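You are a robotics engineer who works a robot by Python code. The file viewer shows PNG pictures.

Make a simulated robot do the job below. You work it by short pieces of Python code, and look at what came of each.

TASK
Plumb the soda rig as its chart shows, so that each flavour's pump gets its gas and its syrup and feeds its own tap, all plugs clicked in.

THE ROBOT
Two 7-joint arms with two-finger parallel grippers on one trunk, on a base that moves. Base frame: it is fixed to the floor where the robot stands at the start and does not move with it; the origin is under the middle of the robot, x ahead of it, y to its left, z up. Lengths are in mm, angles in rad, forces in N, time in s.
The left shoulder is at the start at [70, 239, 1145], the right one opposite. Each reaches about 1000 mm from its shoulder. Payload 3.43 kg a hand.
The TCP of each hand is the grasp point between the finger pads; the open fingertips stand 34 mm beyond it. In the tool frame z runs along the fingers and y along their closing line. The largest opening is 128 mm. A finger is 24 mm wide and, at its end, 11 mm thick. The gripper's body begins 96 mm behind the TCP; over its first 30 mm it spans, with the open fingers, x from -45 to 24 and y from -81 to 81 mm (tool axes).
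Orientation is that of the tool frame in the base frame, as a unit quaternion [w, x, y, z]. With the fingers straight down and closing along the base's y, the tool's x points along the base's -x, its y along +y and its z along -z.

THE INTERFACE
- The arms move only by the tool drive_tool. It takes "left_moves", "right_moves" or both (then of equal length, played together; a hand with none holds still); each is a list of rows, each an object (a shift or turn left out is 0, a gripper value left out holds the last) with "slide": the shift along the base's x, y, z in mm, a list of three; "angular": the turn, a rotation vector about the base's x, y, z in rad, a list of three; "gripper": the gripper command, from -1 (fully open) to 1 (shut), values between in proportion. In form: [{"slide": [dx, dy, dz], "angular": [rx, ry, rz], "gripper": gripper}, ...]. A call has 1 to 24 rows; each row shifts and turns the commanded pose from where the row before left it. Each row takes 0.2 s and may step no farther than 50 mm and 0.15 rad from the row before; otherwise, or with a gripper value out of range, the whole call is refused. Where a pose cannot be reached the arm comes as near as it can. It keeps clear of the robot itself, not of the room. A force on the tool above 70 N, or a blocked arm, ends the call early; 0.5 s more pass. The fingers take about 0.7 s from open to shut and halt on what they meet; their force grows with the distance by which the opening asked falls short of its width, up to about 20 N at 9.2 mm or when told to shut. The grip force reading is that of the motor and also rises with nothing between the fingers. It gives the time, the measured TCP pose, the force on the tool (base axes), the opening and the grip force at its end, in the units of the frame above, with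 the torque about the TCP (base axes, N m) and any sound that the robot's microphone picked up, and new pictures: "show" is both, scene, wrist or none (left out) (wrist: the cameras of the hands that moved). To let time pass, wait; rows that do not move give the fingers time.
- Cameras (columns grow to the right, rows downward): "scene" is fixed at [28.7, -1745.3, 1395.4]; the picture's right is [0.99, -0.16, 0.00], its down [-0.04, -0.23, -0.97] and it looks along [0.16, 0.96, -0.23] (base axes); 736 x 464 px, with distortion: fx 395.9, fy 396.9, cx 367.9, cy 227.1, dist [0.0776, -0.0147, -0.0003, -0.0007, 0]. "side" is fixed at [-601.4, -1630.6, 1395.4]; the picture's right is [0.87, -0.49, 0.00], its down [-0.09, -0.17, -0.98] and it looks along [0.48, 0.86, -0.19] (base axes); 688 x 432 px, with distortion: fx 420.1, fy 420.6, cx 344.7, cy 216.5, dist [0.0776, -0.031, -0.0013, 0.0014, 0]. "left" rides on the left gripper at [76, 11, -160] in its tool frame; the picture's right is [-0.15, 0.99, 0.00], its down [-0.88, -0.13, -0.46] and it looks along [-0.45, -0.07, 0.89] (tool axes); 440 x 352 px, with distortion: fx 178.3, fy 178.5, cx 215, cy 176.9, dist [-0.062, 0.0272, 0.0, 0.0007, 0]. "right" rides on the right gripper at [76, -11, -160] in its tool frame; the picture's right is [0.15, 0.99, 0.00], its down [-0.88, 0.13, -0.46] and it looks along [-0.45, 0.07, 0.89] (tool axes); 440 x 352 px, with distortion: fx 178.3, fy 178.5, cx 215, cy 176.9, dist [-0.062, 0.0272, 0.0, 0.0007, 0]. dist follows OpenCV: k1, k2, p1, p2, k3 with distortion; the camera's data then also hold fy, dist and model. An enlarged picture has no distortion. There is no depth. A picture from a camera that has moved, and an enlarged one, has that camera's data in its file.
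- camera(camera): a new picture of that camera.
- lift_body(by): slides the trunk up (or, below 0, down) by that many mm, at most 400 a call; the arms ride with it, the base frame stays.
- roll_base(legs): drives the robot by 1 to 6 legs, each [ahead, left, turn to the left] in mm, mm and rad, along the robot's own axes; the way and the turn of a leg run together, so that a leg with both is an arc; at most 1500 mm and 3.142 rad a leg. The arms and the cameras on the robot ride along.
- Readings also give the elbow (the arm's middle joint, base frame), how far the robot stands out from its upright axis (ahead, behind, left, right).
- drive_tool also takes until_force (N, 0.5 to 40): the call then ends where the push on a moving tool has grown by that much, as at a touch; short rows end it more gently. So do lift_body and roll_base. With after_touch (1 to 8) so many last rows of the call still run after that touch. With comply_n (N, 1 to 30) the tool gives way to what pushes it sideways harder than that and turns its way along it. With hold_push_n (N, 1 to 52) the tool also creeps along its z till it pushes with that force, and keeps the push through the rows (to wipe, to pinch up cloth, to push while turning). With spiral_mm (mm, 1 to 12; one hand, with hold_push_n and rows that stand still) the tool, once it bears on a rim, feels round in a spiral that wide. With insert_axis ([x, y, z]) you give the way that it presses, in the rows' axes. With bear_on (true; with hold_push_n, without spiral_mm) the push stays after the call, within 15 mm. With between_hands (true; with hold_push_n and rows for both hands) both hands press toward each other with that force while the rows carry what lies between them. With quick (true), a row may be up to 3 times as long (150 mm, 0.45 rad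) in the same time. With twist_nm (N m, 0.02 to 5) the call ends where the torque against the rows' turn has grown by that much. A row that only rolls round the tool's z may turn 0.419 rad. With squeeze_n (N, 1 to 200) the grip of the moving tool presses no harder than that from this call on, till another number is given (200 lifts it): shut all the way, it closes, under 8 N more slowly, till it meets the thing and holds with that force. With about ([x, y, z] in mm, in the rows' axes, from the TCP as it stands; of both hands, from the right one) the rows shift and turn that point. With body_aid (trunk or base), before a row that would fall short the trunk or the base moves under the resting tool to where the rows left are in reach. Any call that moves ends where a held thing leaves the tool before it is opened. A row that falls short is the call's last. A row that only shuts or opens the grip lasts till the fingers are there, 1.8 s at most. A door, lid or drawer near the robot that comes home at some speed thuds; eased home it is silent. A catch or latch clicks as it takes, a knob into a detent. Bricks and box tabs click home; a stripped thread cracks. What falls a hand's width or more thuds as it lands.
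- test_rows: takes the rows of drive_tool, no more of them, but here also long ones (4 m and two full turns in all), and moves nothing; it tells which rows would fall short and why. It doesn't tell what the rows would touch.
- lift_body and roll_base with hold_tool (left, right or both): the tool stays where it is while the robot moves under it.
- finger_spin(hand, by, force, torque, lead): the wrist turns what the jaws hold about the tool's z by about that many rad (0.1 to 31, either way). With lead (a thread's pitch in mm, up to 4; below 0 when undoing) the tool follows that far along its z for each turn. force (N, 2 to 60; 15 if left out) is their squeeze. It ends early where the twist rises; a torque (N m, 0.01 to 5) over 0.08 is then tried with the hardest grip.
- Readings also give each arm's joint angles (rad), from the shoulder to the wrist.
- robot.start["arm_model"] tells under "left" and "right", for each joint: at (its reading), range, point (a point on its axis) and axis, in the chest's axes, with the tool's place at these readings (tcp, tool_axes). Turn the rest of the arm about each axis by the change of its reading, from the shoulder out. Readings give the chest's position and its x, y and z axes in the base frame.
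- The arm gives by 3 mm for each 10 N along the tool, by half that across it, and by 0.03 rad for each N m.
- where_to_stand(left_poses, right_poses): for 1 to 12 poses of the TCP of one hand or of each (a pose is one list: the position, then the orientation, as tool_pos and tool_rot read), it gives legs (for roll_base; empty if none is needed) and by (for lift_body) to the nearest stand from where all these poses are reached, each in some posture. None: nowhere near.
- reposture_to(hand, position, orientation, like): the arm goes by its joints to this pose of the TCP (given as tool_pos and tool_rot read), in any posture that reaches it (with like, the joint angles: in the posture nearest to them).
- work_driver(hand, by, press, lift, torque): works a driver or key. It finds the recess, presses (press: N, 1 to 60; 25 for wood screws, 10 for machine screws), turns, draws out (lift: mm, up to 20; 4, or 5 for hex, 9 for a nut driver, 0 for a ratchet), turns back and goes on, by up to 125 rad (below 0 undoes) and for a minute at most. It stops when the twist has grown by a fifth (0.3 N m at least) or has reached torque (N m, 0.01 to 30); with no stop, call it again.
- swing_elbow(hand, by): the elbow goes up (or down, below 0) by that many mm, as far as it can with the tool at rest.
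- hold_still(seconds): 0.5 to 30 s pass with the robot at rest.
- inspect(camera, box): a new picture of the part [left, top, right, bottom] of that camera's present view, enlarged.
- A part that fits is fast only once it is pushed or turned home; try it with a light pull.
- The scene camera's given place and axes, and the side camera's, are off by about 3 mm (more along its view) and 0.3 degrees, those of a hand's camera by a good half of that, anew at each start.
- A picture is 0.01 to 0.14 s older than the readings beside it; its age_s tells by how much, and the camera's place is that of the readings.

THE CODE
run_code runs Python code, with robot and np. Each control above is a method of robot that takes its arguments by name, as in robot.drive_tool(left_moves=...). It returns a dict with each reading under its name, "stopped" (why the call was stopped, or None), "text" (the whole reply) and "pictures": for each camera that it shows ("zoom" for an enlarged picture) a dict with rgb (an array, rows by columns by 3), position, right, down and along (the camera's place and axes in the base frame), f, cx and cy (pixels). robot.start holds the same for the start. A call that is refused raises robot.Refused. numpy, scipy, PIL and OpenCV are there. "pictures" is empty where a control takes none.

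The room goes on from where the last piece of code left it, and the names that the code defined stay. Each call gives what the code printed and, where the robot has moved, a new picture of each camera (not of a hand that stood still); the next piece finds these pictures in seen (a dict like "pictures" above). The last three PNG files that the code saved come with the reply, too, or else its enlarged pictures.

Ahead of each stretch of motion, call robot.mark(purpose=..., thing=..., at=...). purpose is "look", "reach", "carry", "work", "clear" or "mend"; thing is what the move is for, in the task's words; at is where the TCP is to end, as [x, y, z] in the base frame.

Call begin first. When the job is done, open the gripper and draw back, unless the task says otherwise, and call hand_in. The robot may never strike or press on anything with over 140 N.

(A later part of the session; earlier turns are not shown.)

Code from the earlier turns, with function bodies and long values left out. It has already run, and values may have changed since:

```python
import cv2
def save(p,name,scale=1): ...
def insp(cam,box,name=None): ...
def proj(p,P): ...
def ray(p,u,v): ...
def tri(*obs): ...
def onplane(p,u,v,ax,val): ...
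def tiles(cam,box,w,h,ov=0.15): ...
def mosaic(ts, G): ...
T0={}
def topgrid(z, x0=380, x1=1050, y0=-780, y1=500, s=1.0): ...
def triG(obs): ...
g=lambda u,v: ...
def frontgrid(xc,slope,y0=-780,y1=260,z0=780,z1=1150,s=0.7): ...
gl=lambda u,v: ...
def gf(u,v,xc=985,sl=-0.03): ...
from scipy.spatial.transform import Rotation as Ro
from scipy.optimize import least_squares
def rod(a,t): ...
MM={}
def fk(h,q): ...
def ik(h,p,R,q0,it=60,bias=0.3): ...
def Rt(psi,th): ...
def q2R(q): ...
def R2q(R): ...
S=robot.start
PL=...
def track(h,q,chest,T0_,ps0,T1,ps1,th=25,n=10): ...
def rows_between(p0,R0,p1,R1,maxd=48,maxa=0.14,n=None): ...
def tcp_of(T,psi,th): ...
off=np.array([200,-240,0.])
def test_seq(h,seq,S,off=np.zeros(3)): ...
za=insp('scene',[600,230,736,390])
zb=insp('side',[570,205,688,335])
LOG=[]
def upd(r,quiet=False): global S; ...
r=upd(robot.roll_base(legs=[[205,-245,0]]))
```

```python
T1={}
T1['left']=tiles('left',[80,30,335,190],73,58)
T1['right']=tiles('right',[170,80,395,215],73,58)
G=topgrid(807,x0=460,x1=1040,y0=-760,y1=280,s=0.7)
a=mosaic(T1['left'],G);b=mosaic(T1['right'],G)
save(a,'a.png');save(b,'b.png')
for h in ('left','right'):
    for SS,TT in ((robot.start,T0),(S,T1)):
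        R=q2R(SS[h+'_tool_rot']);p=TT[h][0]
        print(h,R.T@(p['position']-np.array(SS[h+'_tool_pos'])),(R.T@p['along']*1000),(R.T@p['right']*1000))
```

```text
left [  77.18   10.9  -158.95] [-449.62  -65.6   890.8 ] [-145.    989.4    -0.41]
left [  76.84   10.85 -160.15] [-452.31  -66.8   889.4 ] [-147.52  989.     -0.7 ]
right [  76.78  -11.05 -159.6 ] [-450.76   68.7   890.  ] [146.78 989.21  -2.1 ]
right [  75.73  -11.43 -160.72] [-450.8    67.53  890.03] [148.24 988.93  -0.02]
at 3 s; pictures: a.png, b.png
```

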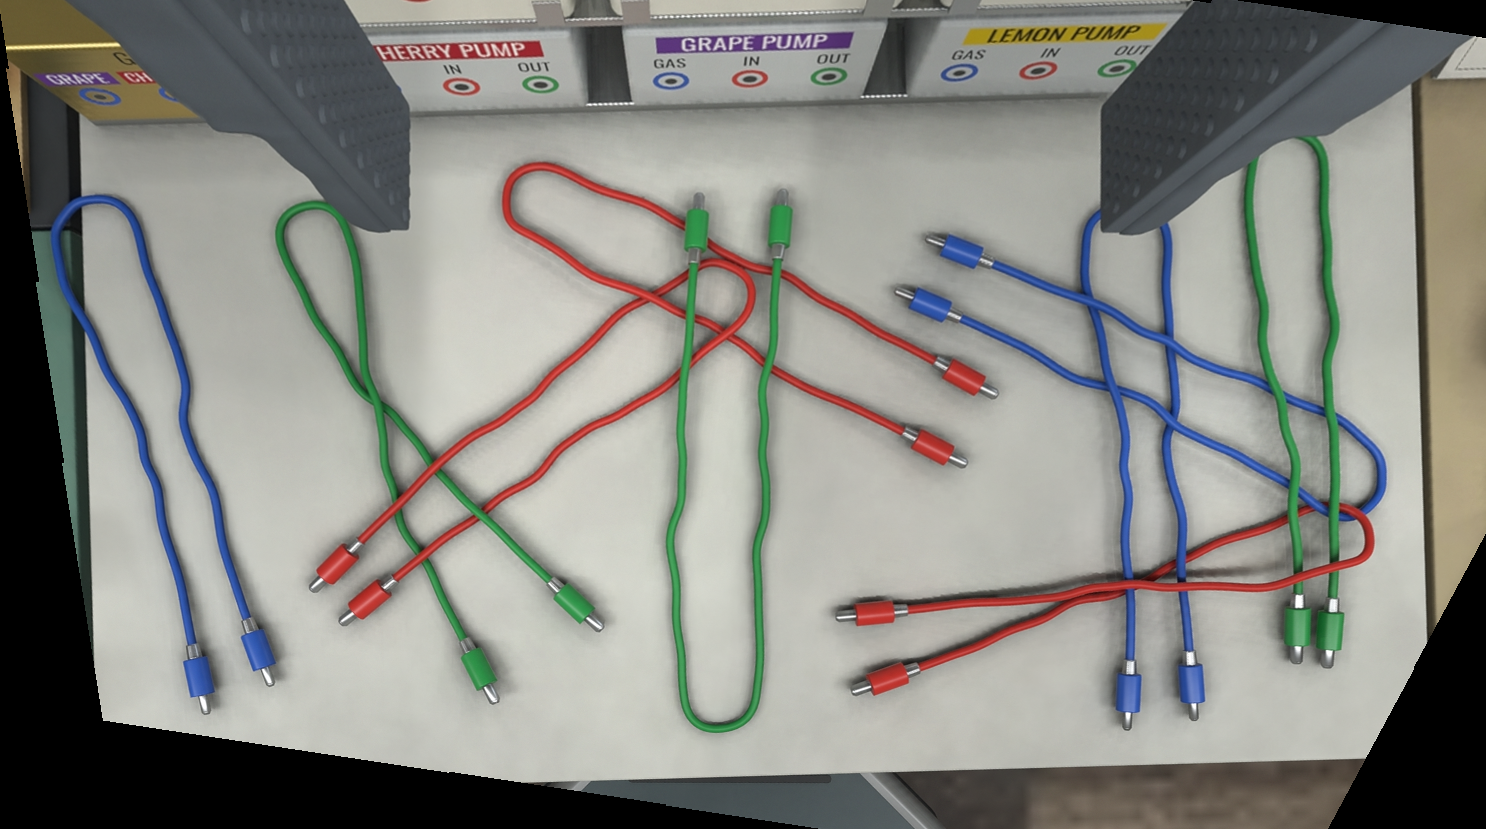

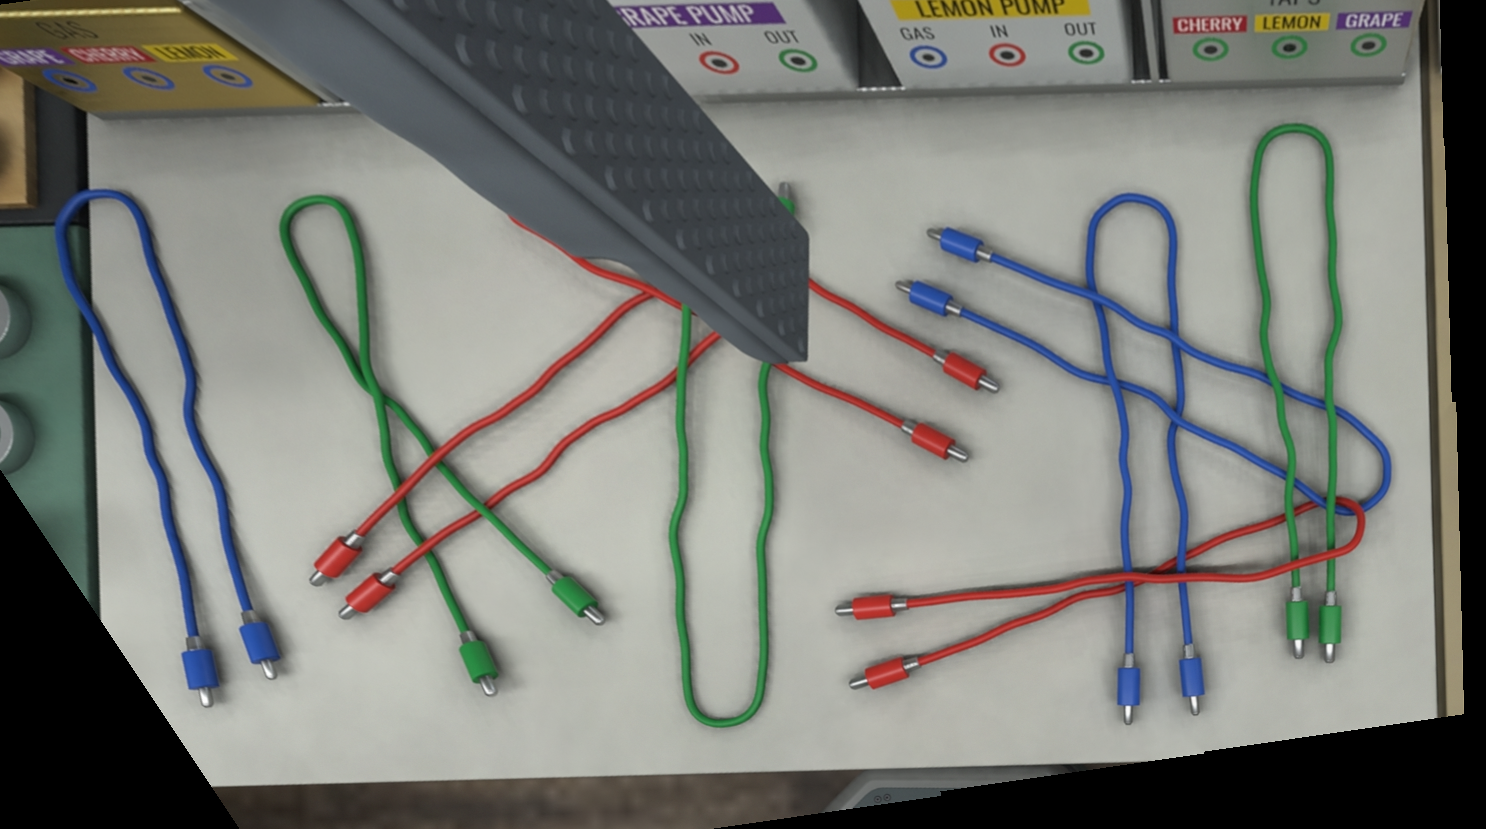

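```python
from scipy import ndimage as ndi
from scipy.signal import fftconvolve
PN=['gasG','gasC','gasL','Cgas','Cin','Cout','Ggas','Gin','Gout','Lgas','Lin','Lout','tapC','tapL','tapG','syrG','syrL','syrC']
PY=[185.2,133.3,81.4,0.3,-51.6,-103.5,-189,-241,-293,-378,-430,-482,-563,-615,-667,-51.6,-241,-430]
PCOL=dict(zip(PN,'bbbbrgbrgbrggggrrr'))
PORT={n:np.array([952.4-0.034*y,y,965. if n.startswith('syr') else 851.7]) for n,y in zip(PN,PY)}
YAW=0.034
def colness(im,c):
    f=im.astype(float);r,g,b=f[...,0],f[...,1],f[...,2];s=f.sum(-1)+30
    return {'r':(r-np.maximum(g,b))/s,'g':(g-np.maximum(r,b))/s,'b':(b-np.maximum(r,g))/s}[c]
def find_ring(ts,n,rad=10,s=0.25,P0=None):
    P0=PORT[n] if P0 is None else P0
    ey=np.array([-np.sin(YAW),np.cos(YAW),0]);ez=np.array([0,0,1.])
    k=np.arange(-(rad+16),rad+16+s/2,s)
    G=P0+k[None,:,None]*(-ey)+k[:,None,None]*(-ez)
    im=mosaic(ts,G);f=colness(im,PCOL[n])
    kk=np.arange(-15,15+s/2,s);rr=np.hypot(kk[:,None],kk[None,:])
    t=np.clip((11.8-rr)/0.8+.5,0,1)*np.clip((rr-8.3)/0.8+.5,0,1);m=((rr<14.5)&(rr>5.5)).astype(float)
    t=(t-(t*m).sum()/m.sum())*m
    c=fftconvolve(f,t,'valid');s1=fftconvolve(f,m,'valid');s2=fftconvolve(f*f,m,'valid')
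    ncc=c/np.sqrt(np.maximum(s2-s1**2/m.sum(),1e-3)*(t*t).sum())
    i,j=np.unravel_index(np.argmax(ncc),ncc.shape)
    if min(i,j)<1 or i>ncc.shape[0]-2 or j>ncc.shape[1]-2: return None,0,im
    di=0.5*(ncc[i-1,j]-ncc[i+1,j])/(ncc[i-1,j]-2*ncc[i,j]+ncc[i+1,j]);dj=0.5*(ncc[i,j-1]-ncc[i,j+1])/(ncc[i,j-1]-2*ncc[i,j]+ncc[i,j+1])
    o=(len(kk)-1)//2
    return P0+(k[j+o]+dj*s)*(-ey)+(k[i+o]+di*s)*(-ez),ncc[i,j],im
VIEWS=[]  # dict(cam,pose,obs{name:dir in cam})
def camR(p): 
    M=np.c_[p['right'],p['down'],p['along']];U,_,Vt=np.linalg.svd(M);return U@Vt
def add_view(cam,ts,thr=0.8,rad=10,names=None,tool=None):
    p=ts[0];R=camR(p);obs={};sc={}
    for n in (names or PN):
        X,c,im=find_ring(ts,n,rad)
        sc[n]=round(float(c),2)
        if c>thr:
            d=R.T@(X-p['position']);obs[n]=d/np.linalg.norm(d)
    VIEWS.append(dict(cam=cam,o=p['position'].copy(),R=R,obs=obs,tool=tool));print(cam,{k:v for k,v in sc.items() if v>0.5})
add_view('scene',T0['scene'],rad=16);add_view('side',T0['side'],rad=22)
add_view('left',T0['left']);add_view('left',T1['left']);add_view('right',T1['right'],rad=14)
save(np.hstack([find_ring(T1['left'],n)[2] for n in ['Gin','Lgas']]+[find_ring(T0['side'],n,P0=PORT[n]+[0,-10,4])[2] for n in ['Gin','tapG','syrL']]),'a.png')
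```

```text
scene {'gasG': 0.84, 'gasC': 0.85, 'gasL': 0.87, 'Cgas': 0.93, 'Cin': 0.93, 'Cout': 0.94, 'Ggas': 0.94, 'Gin': 0.94, 'Gout': 0.95, 'Lgas': 0.95, 'Lin': 0.95, 'Lout': 0.96, 'tapC': 0.97, 'tapL': 0.96, 'tapG': 0.97, 'syrG': 0.92, 'syrL': 0.94, 'syrC': 0.95}
side {'gasG': 0.9, 'gasC': 0.9, 'gasL': 0.91, 'Cgas': 0.94, 'Cin': 0.94, 'Cout': 0.94, 'Ggas': 0.95, 'Gin': 0.94, 'Gout': 0.95, 'Lgas': 0.96, 'Lin': 0.95, 'Lout': 0.95, 'tapC': 0.96, 'tapL': 0.96, 'tapG': 0.96, 'syrG': 0.93, 'syrL': 0.93, 'syrC': 0.94}
left {'gasG': 0.92, 'gasC': 0.92, 'gasL': 0.92, 'Cgas': 0.95, 'Cin': 0.94, 'Cout': 0.94, 'Ggas': 0.94, 'Gin': 0.93, 'Gout': 0.93, 'Lgas': 0.93}
left {'Cin': 0.93, 'Cout': 0.93, 'Ggas': 0.94, 'Gin': 0.93, 'Gout': 0.93, 'Lgas': 0.93, 'Lin': 0.92, 'Lout': 0.91, 'syrG': 0.95, 'syrL': 0.95}
right {'Gin': 0.91, 'Gout': 0.91, 'Lgas': 0.93, 'Lin': 0.92, 'Lout': 0.92, 'tapC': 0.92, 'tapL': 0.92, 'tapG': 0.93, 'syrL': 0.74, 'syrC': 0.93}
at 3 s; pictures: a.png
```

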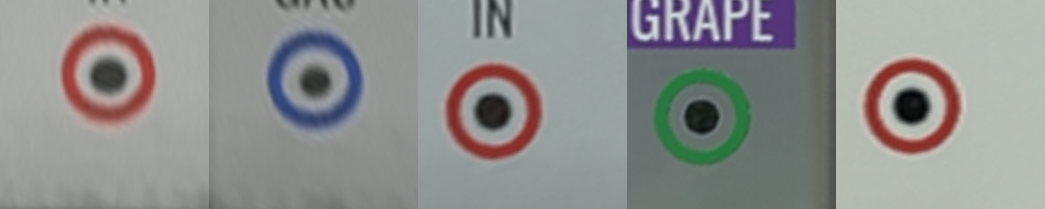

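```python
CAMS=['scene','side','left','right']
CAL={c:np.zeros(6) for c in CAMS}
def port_model(z):
    # z: x0,yaw,z0,z1,ys(18),dx(18),dz(18)
    P={}
    for i,n in enumerate(PN):
        y=z[4+i];P[n]=np.array([z[0]-np.tan(z[1])*y+z[22+i],y,(z[3] if n.startswith('syr') else z[2])+z[40+i]])
    return P
def corr(o,R,e): return o+R@e[:3],R@Ro.from_rotvec(e[3:]).as_matrix()
def BA(verbose=True):
    global YAW
    nv=len(VIEWS)
    z0=np.r_[952.4,0.034,851.7,965,PY,np.zeros(36),np.zeros(24),np.zeros(6*nv)]
    def res(z):
        P=port_model(z);r=[z[22:40]/0.25,z[40:58]/0.15]
        for ci,c in enumerate(CAMS):
            e=z[58+6*ci:64+6*ci]
            r.append(e/(np.array([3,3,6,.005,.005,.005]) if ci<2 else np.array([1.5,1.5,2.5,.003,.003,.003])))
        for vi,v in enumerate(VIEWS):
            ci=CAMS.index(v['cam']);e=z[82+6*vi:88+6*vi]
            r.append(e/(np.array([.01]*3+[1e-5]*3) if ci<2 else np.array([.5]*3+[.0012]*3)))
            o,R=corr(v['o'],v['R'],z[58+6*ci:64+6*ci]+e)
            for n,d in v['obs'].items():
                X=R.T@(P[n]-o);r.append((X[:2]/X[2]-d[:2]/d[2])*X[2]/0.2)
        return np.concatenate(r)
    s=least_squares(res,z0,loss='soft_l1',x_scale='jac');z=s.x
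    PORT.update(port_model(z));YAW=z[1]
    for ci,c in enumerate(CAMS): CAL[c]=z[58+6*ci:64+6*ci]
    for vi,v in enumerate(VIEWS): v['e']=z[82+6*vi:88+6*vi]
    if verbose:
        print('rms',np.sqrt(np.mean(s.fun**2)).round(2),'rig',z[:4].round(4))
        for c in CAMS: print(c,CAL[c][:3],CAL[c][3:]*1000)
        print([(v['cam'],v['e'][:3].round(1).tolist(),(v['e'][3:]*1000).round(1).tolist()) for v in VIEWS[2:]])
def fix(p,cam,e=0):
    o,R=corr(p['position'],camR(p),CAL[cam]+e);q=dict(p);q.update(position=o,right=R[:,0],down=R[:,1],along=R[:,2]);return q
BA()
for n in PN: print(n,PORT[n])
print(YAW)
```

```text
rms 0.2 rig [960.13   0.03 850.   965.  ]
scene [ 0.01 -0.18  0.81] [0.45 4.54 3.48]
side [ 0.6   0.02 -0.56] [-1.65  1.43 -1.05]
left [0.41 0.51 0.56] [-2.77 -0.95 -1.24]
right [-0.17 -0.76 -0.75] [ 0.36  0.96 -2.17]
[('left', [0.0, 0.1, -0.1], [-0.8, -0.2, 0.2]), ('left', [0.0, -0.1, 0.1], [0.4, 0.1, -0.4]), ('right', [-0.0, -0.1, -0.0], [0.1, 0.1, -0.3])]
gasG [954.61 184.86 850.  ]
gasC [956.17 132.88 849.99]
gasL [957.73  80.88 850.01]
Cgas [960.17  -1.14 849.99]
Cin [961.71 -53.26 850.02]
Cout [ 963.27 -105.22  850.02]
Ggas [ 965.85 -191.14  850.01]
Gin [ 967.41 -243.11  850.  ]
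Gout [ 968.99 -295.08  849.99]
Lgas [ 971.59 -381.05  849.98]
Lin [ 973.15 -433.05  849.98]
Lout [ 974.72 -485.05  849.98]
tapC [ 977.17 -567.05  850.  ]
tapL [ 978.72 -619.04  850.01]
tapG [ 980.26 -671.05  850.01]
syrG [961.7  -53.14 965.01]
syrL [ 967.39 -243.02  964.99]
syrC [ 973.22 -432.89  965.01]
0.03002131699181096
at 3 s; pictures: none, as the robot has not moved
```

```python
def vcrop(ts,X,half=36,s=0.3,up=None):
    o=ts[0]['position'];a=np.asarray(X,float)-o;D=np.linalg.norm(a);a/=D
    dn=ts[0]['down'] if up is None else -np.asarray(up,float)
    dn=dn-a*(dn@a);dn/=np.linalg.norm(dn);rt=np.cross(dn,a)
    n=int(half/s);k=np.arange(-n,n+1)*s
    G=np.asarray(X,float)+k[None,:,None]*rt+k[:,None,None]*dn
    return dict(rgb=mosaic(ts,G),position=o,right=rt,down=dn,along=a,f=D/s,cx=n,cy=n)
def dirv(ps,pt): 
    ps=np.radians(ps);pt=np.radians(pt);return np.array([np.cos(ps)*np.cos(pt),np.sin(ps)*np.cos(pt),np.sin(pt)])
ANG=np.linspace(0,2*np.pi,28,endpoint=False)
def cyl(C,d,s0,s1,r):
    u=np.cross(d,[0,0,1.]);u/=np.linalg.norm(u);w=np.cross(d,u);ring=r*(np.cos(ANG)[:,None]*u+np.sin(ANG)[:,None]*w)
    return np.vstack([C+s0*d+ring,C+s1*d+ring])
from scipy.spatial import ConvexHull
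def sdf(uv,pts):
    H=ConvexHull(uv).equations
    return (pts@H[:,:2].T+H[:,2]).max(1)
RB,LB,LS=8.0,26.0,16.0
def fit_plug(crops,c,x0,size=False,prior=None,occ=None,show=True):
    # x0: cx,cy,cz,psi,pitch
    data=[]
    for p in crops:
        f=colness(p['rgb'],c);hi=np.percentile(f[f>0.08],60) if (f>0.08).sum()>30 else 0.3
        data.append(np.clip(f/(hi*0.8),0,1))
    x=np.r_[x0,RB,LB].astype(float)
    for band,soft in ((6,1.5),(2.5,0.6),(1.5,0.4)):
        sel=[]
        for ip,(p,m) in enumerate(zip(crops,data)):
            s=np.linalg.norm(x[:3]-p['position'])/p['f'];h,w=m.shape
            pts=np.stack(np.meshgrid(np.arange(w),np.arange(h)),-1).reshape(-1,2)
            if band>2: pts=pts[(pts[:,0]%2==0)&(pts[:,1]%2==0)]
            d=dirv(*x[3:5]);sd=sdf(proj(p,cyl(x[:3],d,-x[6]/2,x[6]/2,x[5])),pts)*s
            ok=(np.abs(sd)<band)&(p['rgb'][pts[:,1],pts[:,0]].sum(-1)>0)
            facing=d@(p['position']-x[:3])/np.linalg.norm(p['position']-x[:3])
            if band<3:
                if facing>0.05: ok&=sdf(proj(p,cyl(x[:3],d,x[6]/2,x[6]/2+LS,5)),pts)>0
                if facing<-0.05: ok&=sdf(proj(p,cyl(x[:3],d,-x[6]/2-40,-x[6]/2,5)),pts)>0
            if occ is not None and occ[ip] is not None:
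                for B in occ[ip]: ok&=sdf(proj(p,B),pts)*s>0.5
            mm=ndi.gaussian_filter(m,soft/s*0.8) if band>2 else m
            pts=pts[ok];sel.append((p,pts,mm[pts[:,1],pts[:,0]],s))
        def res(v):
            xx=v if size else np.r_[v,x[5:]]
            B=cyl(xx[:3],dirv(*xx[3:5]),-xx[6]/2,xx[6]/2,xx[5]);r=[]
            for p,pts,mv,s in sel:
                r.append(np.clip(0.5-sdf(proj(p,B),pts)*s/(2*soft),0,1)-mv)
            if prior is not None: r.append((xx[:5]-np.asarray(x0))*np.asarray(prior))
            return np.concatenate(r)
        v0=x if size else x[:5]
        so=least_squares(lambda dv:res(v0+dv-1),np.ones(len(v0)),loss='soft_l1',f_scale=0.3,diff_step=0.02,max_nfev=25)
        v=v0+so.x-1;x=v if size else np.r_[v,x[5:]]
    return x,float(np.sqrt(np.mean(so.fun**2)))
def draw_plug(p,x,sc=1,rs=4):
    im=cv2.resize(p['rgb'],None,fx=sc,fy=sc,interpolation=cv2.INTER_CUBIC) if sc!=1 else p['rgb'].copy()
    d=dirv(*x[3:5]);rb,lb=(x[5],x[6]) if len(x)>5 else (RB,LB)
    for B,col in ((cyl(x[:3],d,-lb/2,lb/2,rb),(255,255,0)),(cyl(x[:3],d,lb/2,lb/2+LS,rs),(255,0,255))):
        uv=(proj(p,B)+.5)*sc-.5;uv=uv[ConvexHull(uv).vertices]
        cv2.polylines(im,[(uv*16).round().astype(np.int32)],True,col,1,cv2.LINE_AA,4)
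    return im
SETS=[[fix(p,v['cam'],v['e']) for p in ts] for v,ts in zip(VIEWS,[T0['scene'],T0['side'],T0['left'],T1['left'],T1['right']])]
ims=[];FIT={}
for n,use in [('B1a',[0,1,2,3,4]),('G1b',[0,1,2,3,4]),('R3b',[0,1,2,3,4]),('G2b',[0,1,2,3])]:
    x,y,ps=PL[n];X=np.array([x+2,y,808.])
    cr=[vcrop(SETS[i],X,up=[0,0,1] if i<2 else [1,0,0]) for i in use]
    f,e=fit_plug(cr,n[0].lower(),[*X,ps,0],size=True);print(n,f,e);FIT[n]=f
    row=[draw_plug(p,f) for p in cr];row+=[row[0]*0]*(5-len(row));ims.append(np.hstack(row))
save(np.vstack(ims),'a.png')
```

```text
B1a [568.57 138.86 807.94 191.67  -0.69   7.7   25.38] 0.16308879246917715
G1b [ 620.08 -122.72  807.85  227.27    0.12    7.75   25.9 ] 0.19129569371256322
R3b [ 567.46 -341.53  808.26  108.96    3.02    7.67   25.52] 0.1658850757170045
G2b [ 883.42 -266.47  808.68   -4.85   -3.44    7.77   25.06] 0.16765223859093079
at 3 s; pictures: a.png
```

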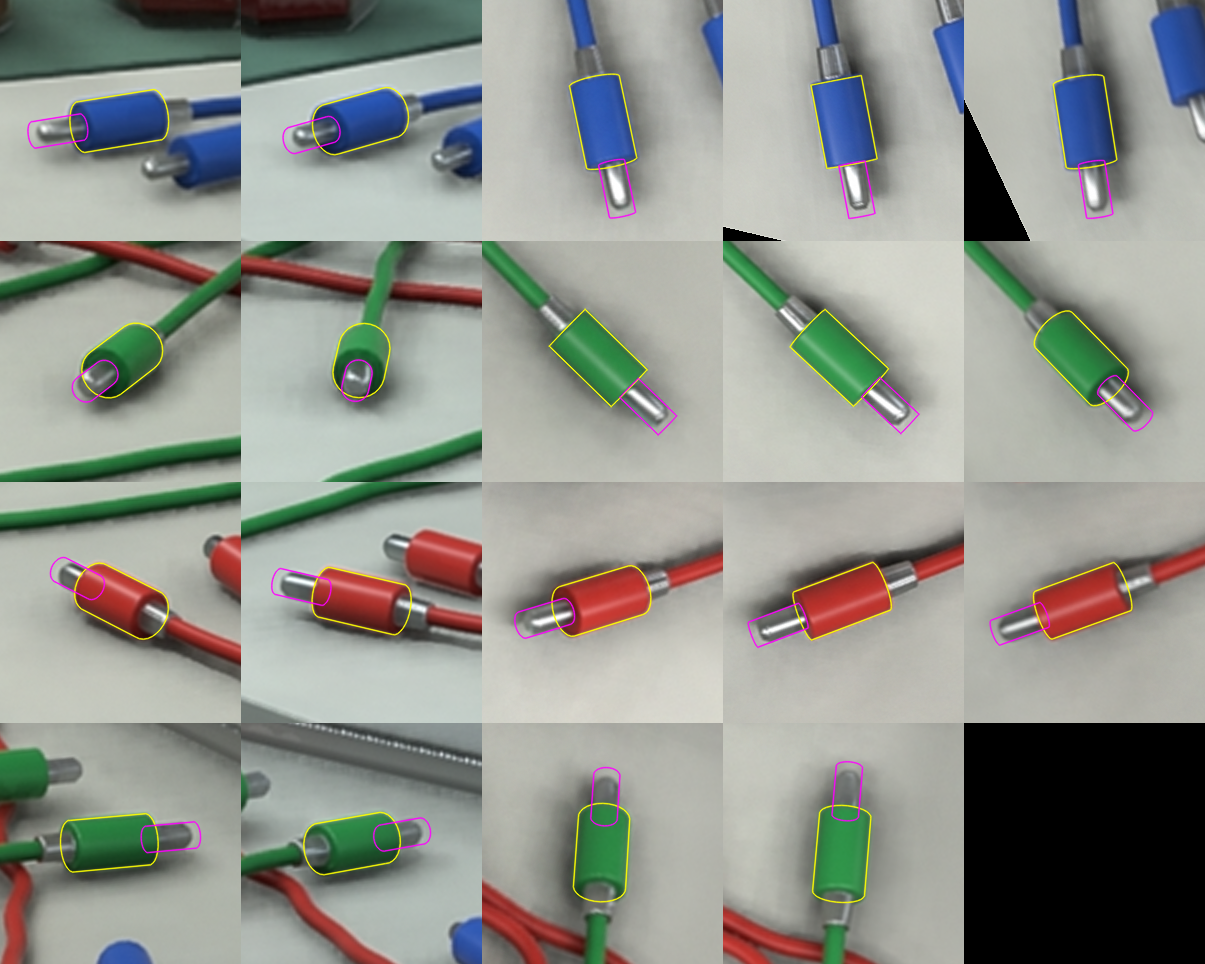

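```python
RB,LB,LS=7.8,25.7,14.0
ims=[]
for n in PL:
    x,y,ps=PL[n];X=np.array([x+2,y,808.])
    use=[0,1,3]+([4] if n[:2]!='G2' else [2])
    cr=[vcrop(SETS[i],X,half=30,s=0.4,up=[0,0,1] if i<2 else [1,0,0]) for i in use]
    f,e=fit_plug(cr,n[0].lower(),[*X,ps,0]);print(n,f[:5],round(e,2));FIT[n]=f
    ims.append(np.hstack([draw_plug(p,f) for p in cr]))
save(np.vstack([np.hstack(ims[i:i+2]) for i in range(0,18,2)]),'a.png')
```

```text
B1a [568.48 138.97 807.81 193.95   1.86] 0.17
B1b [587.14  97.54 807.92 201.66   1.5 ] 0.16
G1a [574.34 -56.61 809.39 209.71   9.11] 0.19
G1b [ 620.13 -122.69  807.86  227.36    0.61] 0.2
R1a [646.21  44.45 805.98 126.66 -23.05] 0.49
R1b [622.6   19.14 810.09 126.35 -13.68] 0.41
G2a [ 878.53 -208.02  813.79   -4.55   -3.25] 0.2
G2b [ 883.22 -266.46  808.69   -4.74   -3.56] 0.18
R2a [ 778.63 -395.04  807.88  241.2     0.26] 0.21
R2b [ 729.72 -373.18  807.84  242.36    0.32] 0.21
R3a [ 613.39 -332.36  807.71   94.97    0.07] 0.17
R3b [ 567.47 -341.63  808.24  108.77    2.54] 0.18
B2a [ 866.19 -393.19  808.91   66.85   -4.5 ] 0.15
B2b [ 829.11 -371.5   807.94   66.48   -1.1 ] 0.15
B3a [ 558.41 -510.29  808.43  178.98   -3.88] 0.16
B3b [ 565.03 -554.22  808.51  186.05   -4.2 ] 0.15
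G3a [ 604.9  -628.36  809.18  182.44   -7.19] 0.34
G3b [ 601.64 -648.76  813.09  166.86   20.07] 0.5
at 3 s; pictures: a.png
```

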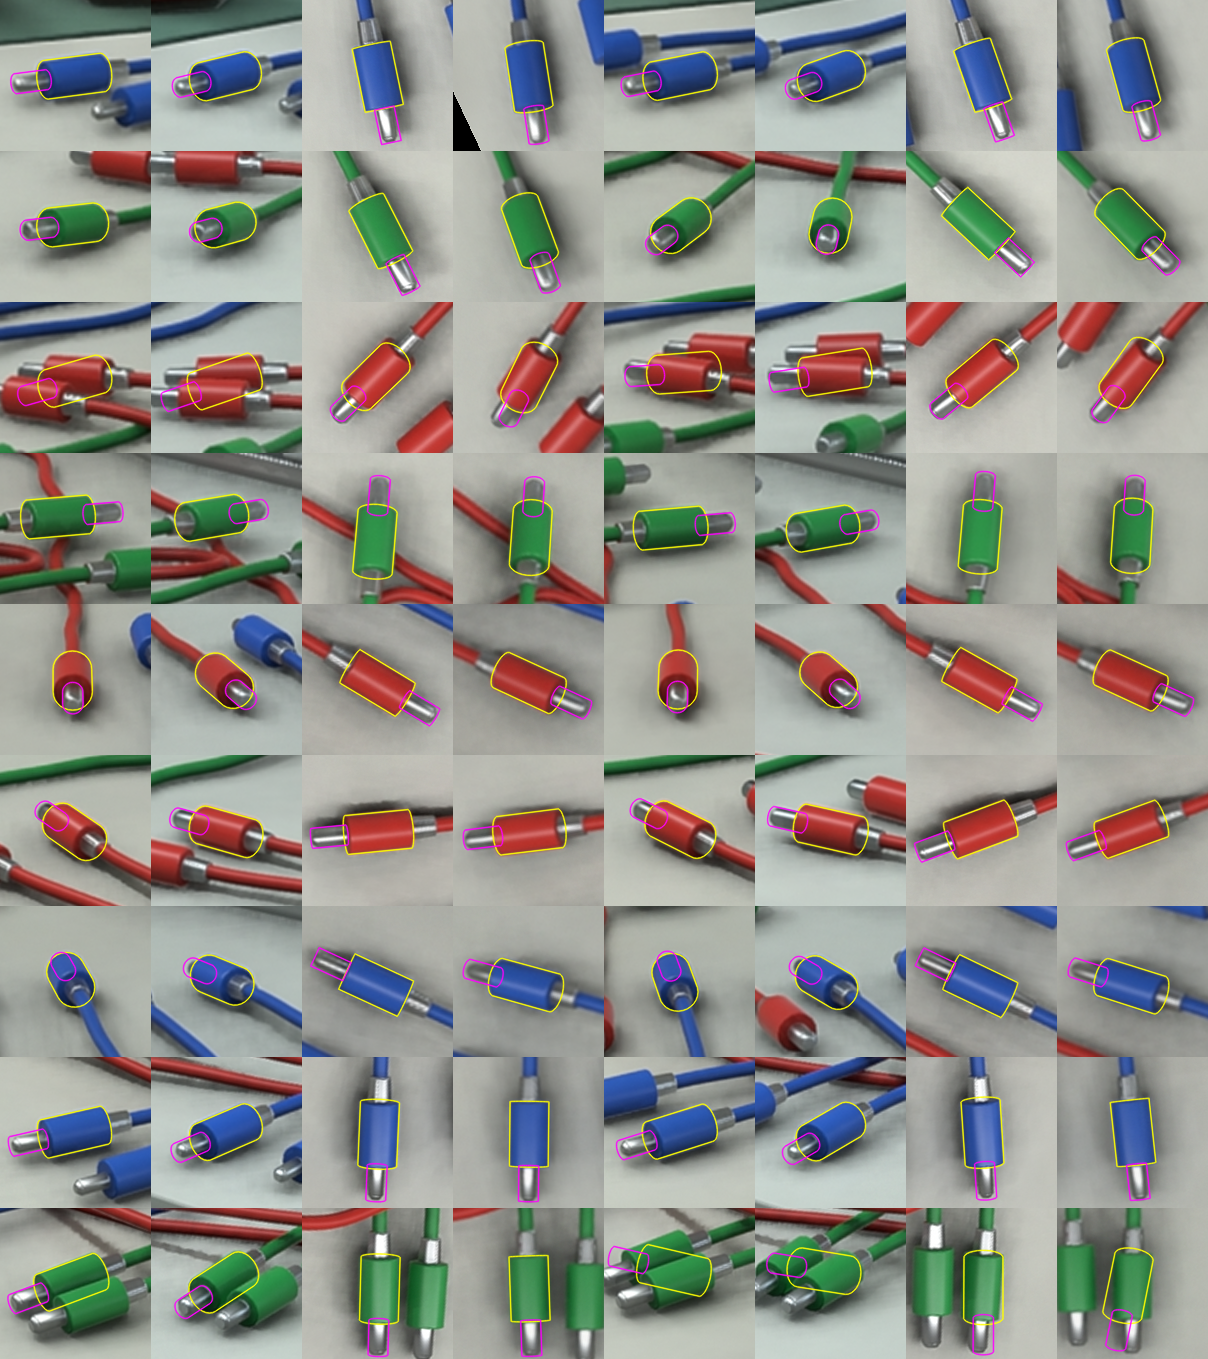

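```python
def chestT(S): return np.array(S['chest position']),np.array(S['chest axes']).T
def ikw(h,p,R,q0,**k):
    c,Rc=chestT(S);q,err,mg,P=ik(h,Rc.T@(p-c),Rc.T@R,q0,**k);return q,err,mg,P@Rc.T+c
def fkw(h,q):
    c,Rc=chestT(S);p,R,P,A=fk(h,q);return Rc@p+c,Rc@R,P@Rc.T+c
TH=25
def grasp_T(f,back=2.0,low=1.3):
    d=dirv(f[3],f[4]);T=f[:3]-back*d;T[2]-=low;return T
f=FIT['G2b'];Tg=grasp_T(f);R=Rt(f[3],TH);Tp=Tg-100*R[:,2]
p1=Tp-34*R[:,2]
q1,err,mg,P=ikw('right',p1,R,[1.2,0.5,-1.6,1.5,1.0,-1.3,1.2]);print(p1,q1,err,mg.min(),P[3])
q0=np.array(S['right_joint angles'])
for s in np.linspace(0,1,9):
    p,RR,P=fkw('right',q0+s*(q1-q0));print(round(s,2),p.round(),'wrist',P[5].round(),'elbow',P[3].round(),RR[:,2])
```

```text
[ 824.79 -261.61  928.96] [ 1.7   0.3  -1.73  1.87  1.21 -1.46  1.69] 9.95179450721918e-13 0.5517170859024056 [ 685.52 -585.52 1192.4 ]
0.0 [ 611. -564. 1385.] wrist [ 611. -564. 1621.] elbow [ 329. -712. 1507.] [ 0. -0. -1.]
0.12 [ 593. -725. 1338.] wrist [ 564. -752. 1570.] elbow [ 262. -810. 1429.] [ 0.12  0.12 -0.99]
0.25 [ 589. -824. 1228.] wrist [ 549. -880. 1453.] elbow [ 239. -879. 1319.] [ 0.17  0.24 -0.96]
0.38 [ 623. -837. 1095.] wrist [ 588. -920. 1313.] elbow [ 268. -913. 1204.] [ 0.15  0.35 -0.92]
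0.5 [ 689. -768.  985.] wrist [ 669. -866. 1199.] elbow [ 345. -909. 1110.] [ 0.09  0.41 -0.91]
0.62 [ 758. -644.  923.] wrist [ 752. -736. 1140.] elbow [ 451. -868. 1060.] [ 0.03  0.39 -0.92]
0.75 [ 806. -499.  905.] wrist [ 797. -564. 1132.] elbow [ 559. -795. 1063.] [ 0.04  0.28 -0.96]
0.88 [ 825. -364.  913.] wrist [ 783. -391. 1144.] elbow [ 643. -697. 1113.] [ 0.17  0.11 -0.98]
1.0 [ 825. -262.  929.] wrist [ 725. -253. 1143.] elbow [ 686. -586. 1192.] [ 0.42 -0.03 -0.91]
at 3 s; pictures: none, as the robot has not moved
```

```python
Tp=Tg-110*R[:,2];p1=Tp-34*R[:,2]
q1,err,mg,P=ikw('right',p1,R,[1.45,0.35,-1.6,1.87,1.0,-1.5,1.6],bias=0.0);print(q1,P[3])
robot.mark(purpose='reach',thing='green hose plug',at=(Tg-34*R[:,2]).round(1).tolist())
r=upd(robot.reposture_to(hand='right',position=p1.tolist(),orientation=R2q(R),like=q1.tolist()))
print(p1,R2q(R))
```

```text
[ 1.56  0.31 -1.54  1.88  1.13 -1.63  1.63] [ 687.25 -589.34 1141.58]
Traceback (most recent call last):
  File "code21", line 5, in <module>
    r=upd(robot.reposture_to(hand='right',position=p1.tolist(),orientation=R2q(R),like=q1.tolist()))
          ~~~~~~~~~~~~~~~~~~^^^^^^^^^^^^^^^^^^^^^^^^^^^^^^^^^^^^^^^^^^^^^^^^^^^^^^^^^^^^^^^^^^^^^^^
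Refused: it found no way there; nothing moved
at 3 s; pictures: scene, side
```

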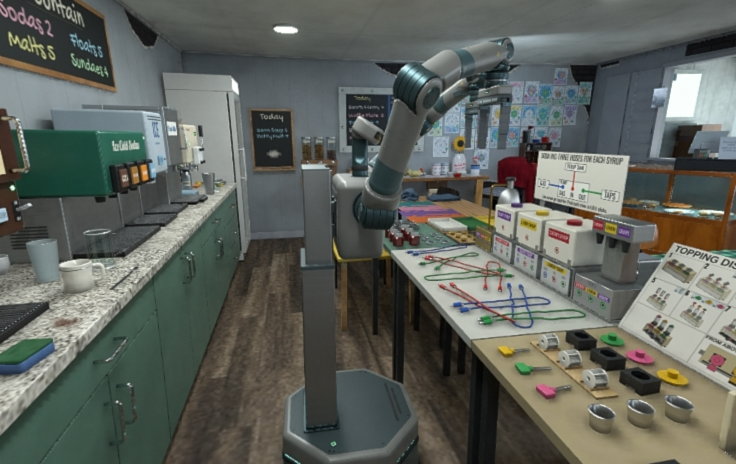

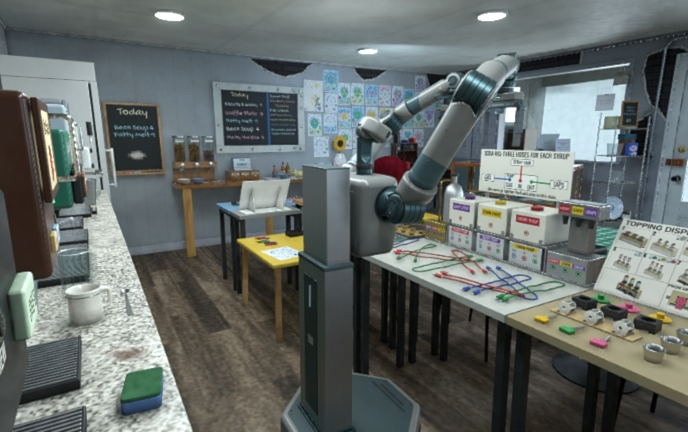

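```python
tail=[((883,-266,806),-4,25),((950,-671,852),2,25),((750,-600,900),90,25),((560,-510,806),178,25),((750,-400,900),90,25),((950,-189,852),2,25)]
for name,seq in [('direct',[]),('down',[((620,-566,1000),0,10)]),('out',[((620,-720,1100),0,0),((720,-600,950),0,15)]),('out2',[((560,-800,1150),0,0),((650,-700,930),0,15)]),('in',[((520,-566,1000),0,0)])]:
    r=test_seq('right',seq+tail,S);print(name,r['text'])
def dev(q0,q1):
    P=np.array([fkw('right',q0+s*(q1-q0))[0] for s in np.linspace(0,1,21)]);a,b=P[0],P[-1];u=(b-a)/np.linalg.norm(b-a);d=P-a
    return np.linalg.norm(d-np.outer(d@u,u),axis=1).max().round(),(P[:,2].min()-min(a[2],b[2])).round()
for tgt in [(825,-262,935),(800,-400,980),(760,-500,1000),(720,-600,1000)]:
    for sd in ([1.45,0.35,-1.6,1.87,1.0,-1.5,1.6],[2.0,0.6,-2.2,1.87,2.0,-1.2,1.6],[0.6,1.5,-1.0,1.87,1.5,-1.5,1.0],[0.8,0.35,-0.6,1.87,0.5,-1.5,1.0]):
        q,err,mg,P=ikw('right',np.array(tgt,float),R,sd,bias=0);print(tgt,q,round(err),dev(q0,q),P[3].round())
```

```text
direct right hand would fall short: row 1, 2, 6 (row 1: joint 1, 2 at its end (1 is at the shoulder); short by 252.0 mm and 0.157 rad; another posture of the arm reaches the last pose; with body_aid the robot looks for a place from which the rows are in reach)
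down right hand would fall short: row 2, 3, 7 (row 2: joint 1, 2 at its end (1 is at the shoulder); short by 195.0 mm and 0.122 rad; another posture of the arm reaches the last pose; with body_aid the robot looks for a place from which the rows are in reach)
out right hand would fall short: row 3, 4, 8 (row 3: joint 1, 2 at its end (1 is at the shoulder); short by 183.0 mm and 0.087 rad; another posture of the arm reaches the last pose; with body_aid the robot looks for a place from which the rows are in reach)
out2 right hand would fall short: row 3, 4, 8 (row 3: joint 1, 2 at its end (1 is at the shoulder); short by 188.0 mm and 0.07 rad; another posture of the arm reaches the last pose; with body_aid the robot looks for a place from which the rows are in reach)
in right hand would fall short: row 1, 2, 3, 7 (row 1: joint 4 at its end (1 is at the shoulder); short by 33.0 mm and 0.0 rad; another posture of the arm reaches the last pose; with body_aid the robot looks for a place from which the rows are in reach)
(825, -262, 935) [ 1.56  0.31 -1.54  1.87  1.13 -1.62  1.62] 0 (np.float64(411.0), np.float64(-38.0)) [ 687. -590. 1140.]
(825, -262, 935) [ 2.07  0.16 -2.19  1.87  1.44 -1.    1.81] 0 (np.float64(368.0), np.float64(-4.0)) [ 655. -530. 1331.]
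(825, -262, 935) [ 1.26  0.25 -1.17  1.87  0.9  -1.93  1.43] 0 (np.float64(438.0), np.float64(-67.0)) [ 676. -566. 1030.]
(825, -262, 935) [ 1.18  0.21 -1.07  1.87  0.81 -2.01  1.35] 0 (np.float64(447.0), np.float64(-77.0)) [ 669. -552. 1000.]
(800, -400, 980) [ 1.63  0.65 -1.5   2.1   1.23 -1.62  1.51] 0 (np.float64(361.0), np.float64(-26.0)) [ 630. -721. 1167.]
(800, -400, 980) [ 2.18  0.51 -2.22  2.1   1.41 -1.04  1.66] 0 (np.float64(337.0), np.float64(-10.0)) [ 598. -674. 1350.]
(800, -400, 980) [ 1.25  0.55 -1.01  2.1   1.04 -1.98  1.34] 0 (np.float64(376.0), np.float64(-44.0)) [ 636. -687. 1043.]
(800, -400, 980) [ 1.23  0.53 -0.98  2.1   1.03 -2.01  1.32] 0 (np.float64(377.0), np.float64(-45.0)) [ 636. -683. 1035.]
(760, -500, 1000) [ 1.67  0.92 -1.47  2.25  1.3  -1.6   1.39] 0 (np.float64(320.0), np.float64(-15.0)) [ 552. -810. 1176.]
(760, -500, 1000) [ 2.28  0.79 -2.27  2.25  1.39 -1.09  1.51] 0 (np.float64(314.0), np.float64(-15.0)) [ 524. -775. 1337.]
(760, -500, 1000) [ 1.19  0.78 -0.84  2.25  1.16 -1.99  1.25] 0 (np.float64(320.0), np.float64(-23.0)) [ 575. -773. 1046.]
(760, -500, 1000) [ 1.18  0.77 -0.83  2.25  1.15 -2.01  1.24] 0 (np.float64(320.0), np.float64(-24.0)) [ 576. -770. 1042.]
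(720, -600, 1000) [ 1.68  1.21 -1.47  2.33  1.33 -1.53  1.19] 0 (np.float64(280.0), np.float64(-5.0)) [ 447. -878. 1168.]
(720, -600, 1000) [ 2.4   1.11 -2.35  2.33  1.38 -1.17  1.27] 0 (np.float64(293.0), np.float64(-16.0)) [ 429. -861. 1285.]
(720, -600, 1000) [ 1.06  1.08 -0.69  2.33  1.26 -1.86  1.09] 0 (np.float64(256.0), np.float64(-3.0)) [ 475. -855. 1059.]
(720, -600, 1000) [ 0.93  0.97 -0.49  2.33  1.21 -2.01  1.04] 0 (np.float64(254.0), np.float64(-4.0)) [ 490. -833. 1017.]
at 3 s; pictures: scene, side
```

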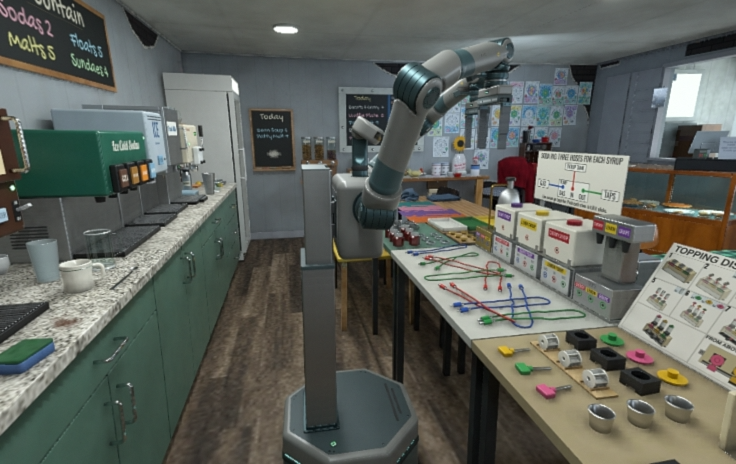

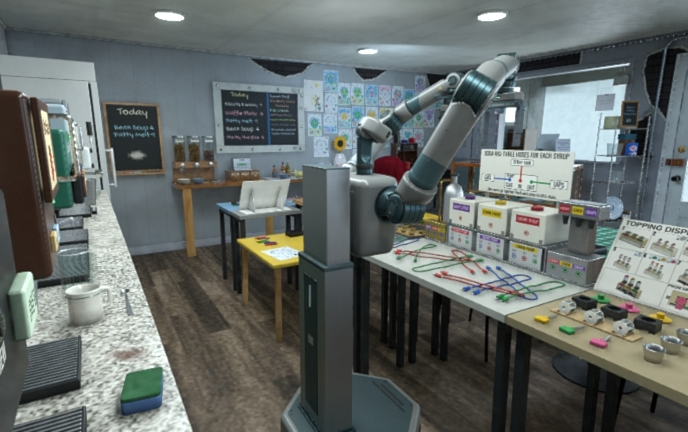

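```python
best=[]
for x in (660,700,740):
  for y in (-600,-640,-680,-720):
    for z in (1000,1060,1120,1180):
      for sd in ([0.7,1.25,-0.3,2.2,1.5,-1.6,1.0],[1.2,1.25,-0.8,2.2,1.5,-1.6,1.0]):
        Rr=Rt(0,12);q,err,mg,P=ikw('right',np.array([x,y,z],float),Rr,sd,bias=0,it=20)
        d=dev(q0,q)
        if err<1 and d[0]<180 and q[1]<1.35 and mg.min()>0.1:
            L=np.linalg.norm(np.array([x,y,z])-S['right_tool_pos'])+np.linalg.norm(np.array([x,y,z])-p1);best.append((L,(x,y,z),q,d,P[3]))
best.sort(key=lambda t:t[0])
for b in best[:8]: print(b)
```

```text
at 3 s; pictures: none, as the robot has not moved
```

```python
from scipy.optimize import minimize
pS=fkw('right',q0)[0]
def pathP(q): return np.array([fkw('right',q0+s*(q-q0))[0] for s in np.linspace(0,1,9)])
def cost(q):
    P=pathP(q);a,b=P[0],P[-1];u=(b-a)/np.linalg.norm(b-a);d=P-a
    dv=np.linalg.norm(d-np.outer(d@u,u),axis=1).max()
    L=np.linalg.norm(np.diff(P,axis=0),axis=1).sum()+np.linalg.norm(b-p1)
    RR=fkw('right',q)[1];ang=np.linalg.norm(Ro.from_matrix(RR@Rt(0,15).T).as_rotvec())
    return L+300*ang**2+5*max(0,dv-170)+5*max(0,990-b[2])+5*max(0,b[0]-800)
rg=MM['right']['rg'];bd=[(a+0.15,b-0.15) for a,b in rg];bd[1]=(0,1.33)
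for sd in ([0.7,1.3,-0.4,1.8,1.8,-1.7,1.1],[1.2,1.3,-1.0,2.0,1.5,-1.5,1.1],[0.4,1.3,0,2.2,1.5,-1.7,1.0]):
    s=minimize(cost,sd,bounds=bd,method='Powell',options=dict(maxfev=2500));q=s.x;p,RR,P=fkw('right',q);print(round(s.fun),q,p.round(),RR[:,2],RR[:,1],P[3].round(),dev(q0,q))
```

```text
873 [-0.08  1.33  0.9   2.36  1.94 -1.61  0.75] [ 581. -653. 1122.] [ 0.5   0.41 -0.77] [-0.17  0.91  0.37] [ 282. -910. 1067.] (np.float64(45.0), np.float64(0.0))
873 [-0.08  1.33  0.91  2.36  1.94 -1.61  0.75] [ 580. -653. 1122.] [ 0.5   0.4  -0.77] [-0.16  0.91  0.38] [ 282. -910. 1067.] (np.float64(45.0), np.float64(0.0))
873 [-0.08  1.33  0.9   2.36  1.94 -1.61  0.75] [ 581. -653. 1122.] [ 0.5   0.4  -0.77] [-0.16  0.91  0.37] [ 283. -910. 1067.] (np.float64(46.0), np.float64(0.0))
at 3 s; pictures: none, as the robot has not moved
```

```python
cands=[]
for j1 in (0.5,0.8,1.1,1.4):
    bd[0]=(j1,j1+0.3)
    s=minimize(cost,[j1+0.05,1.3,0.7-j1,2.2,1.6,-1.6,1.0],bounds=bd,method='Powell',options=dict(maxfev=2500));q=s.x;p,RR,P=fkw('right',q);cands.append(q);print(round(s.fun),q,p.round(),RR[:,2],RR[:,1],P[3].round(),dev(q0,q))
```

```text
894 [ 0.55  1.33  0.34  2.36  1.99 -1.76  0.92] [ 577. -629. 1130.] [ 0.41  0.37 -0.83] [-0.13  0.93  0.35] [ 342. -906. 1083.] (np.float64(103.0), np.float64(0.0))
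909 [ 0.8   1.33  0.16  2.36  2.06 -1.83  1.01] [ 562. -622. 1148.] [ 0.38  0.36 -0.86] [-0.12  0.93  0.34] [ 360. -905. 1101.] (np.float64(118.0), np.float64(0.0))
929 [ 1.1   1.33 -0.11  2.36  2.12 -1.86  1.1 ] [ 551. -609. 1157.] [ 0.32  0.33 -0.89] [-0.1   0.95  0.31] [ 377. -903. 1126.] (np.float64(138.0), np.float64(0.0))
951 [ 1.4   1.33 -0.38  2.36  2.19 -1.86  1.17] [ 538. -596. 1172.] [ 0.29  0.3  -0.91] [-0.09  0.95  0.29] [ 386. -901. 1156.] (np.float64(153.0), np.float64(0.0))
at 3 s; pictures: none, as the robot has not moved
```

```python
opts=[np.array(v) for v in ([1.15,1.28,-0.5,2.3,1.8,-1.8,1.1],[1.1,1.3,-0.35,2.3,1.9,-1.8,1.1],[1.1,1.33,-0.11,2.36,2.12,-1.86,1.1])]
for q in opts:
    p,RR,P=fkw('right',q);print(q,p.round(),RR[:,2],P[3].round(),dev(q0,q))
q=[q for q in opts if dev(q0,q)[0]<185][0];p,RR,P=fkw('right',q)
robot.mark(purpose='reach',thing='green hose plug',at=(Tg-34*R[:,2]).round(1).tolist())
r=upd(robot.reposture_to(hand='right',position=p.tolist(),orientation=R2q(RR),like=q.tolist()))
print(test_seq('right',tail,S)['text'])
```

```text
[ 1.15  1.28 -0.5   2.3   1.8  -1.8   1.1 ] [ 636. -617. 1086.] [ 0.29  0.21 -0.93] [ 406. -894. 1115.] (np.float64(190.0), np.float64(0.0))
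[ 1.1   1.3  -0.35  2.3   1.9  -1.8   1.1 ] [ 616. -615. 1113.] [ 0.31  0.28 -0.91] [ 394. -898. 1116.] (np.float64(172.0), np.float64(0.0))
[ 1.1   1.33 -0.11  2.36  2.12 -1.86  1.1 ] [ 552. -610. 1158.] [ 0.33  0.32 -0.89] [ 377. -903. 1126.] (np.float64(138.0), np.float64(0.0))
time_s: 7.7
left_tool_pos: [722.3, -218.2, 1369.8]
left_tool_rot: [-0.001, 0.001, 1.0, 0.001]
left_ft_force: [0.8, 0.5, -0.1]
left_torque: [-0.03, -0.02, -0.02]
left_opening: 128.0
left_gripper_force: 0.0
left_joint angles: [2.351, 0.199, -1.529, 1.171, -0.892, 2.007, -1.995]
left_elbow: [573.5, 42.8, 1447.9]
right_tool_pos: [616.3, -615.7, 1113.4]
right_tool_rot: [0.15, 0.043, 0.976, 0.149]
right_ft_force: [-0.2, -0.3, -0.1]
right_torque: [-0.02, 0.0, 0.0]
right_opening: 127.9
right_gripper_force: 0.0
right_joint angles: [1.164, 1.337, -0.428, 2.309, 1.92, -1.758, 1.098]
right_elbow: [384.2, -902.8, 1126.7]
trunk travel left (down, up): [-625.0, 315.0]
robot x, y, heading: [203.3, -245.9, -0.006]
stands out: [576.0, 299.0, 364.0, 737.0]
chest position: [204.3, -250.9, 1145.1]
chest axes: [[1.0, -0.0035, -0.0031], [0.0035, 1.0, 0.0017], [0.0031, -0.0017, 1.0]]
every row is in reach
at 8 s; pictures: scene, right, side
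```

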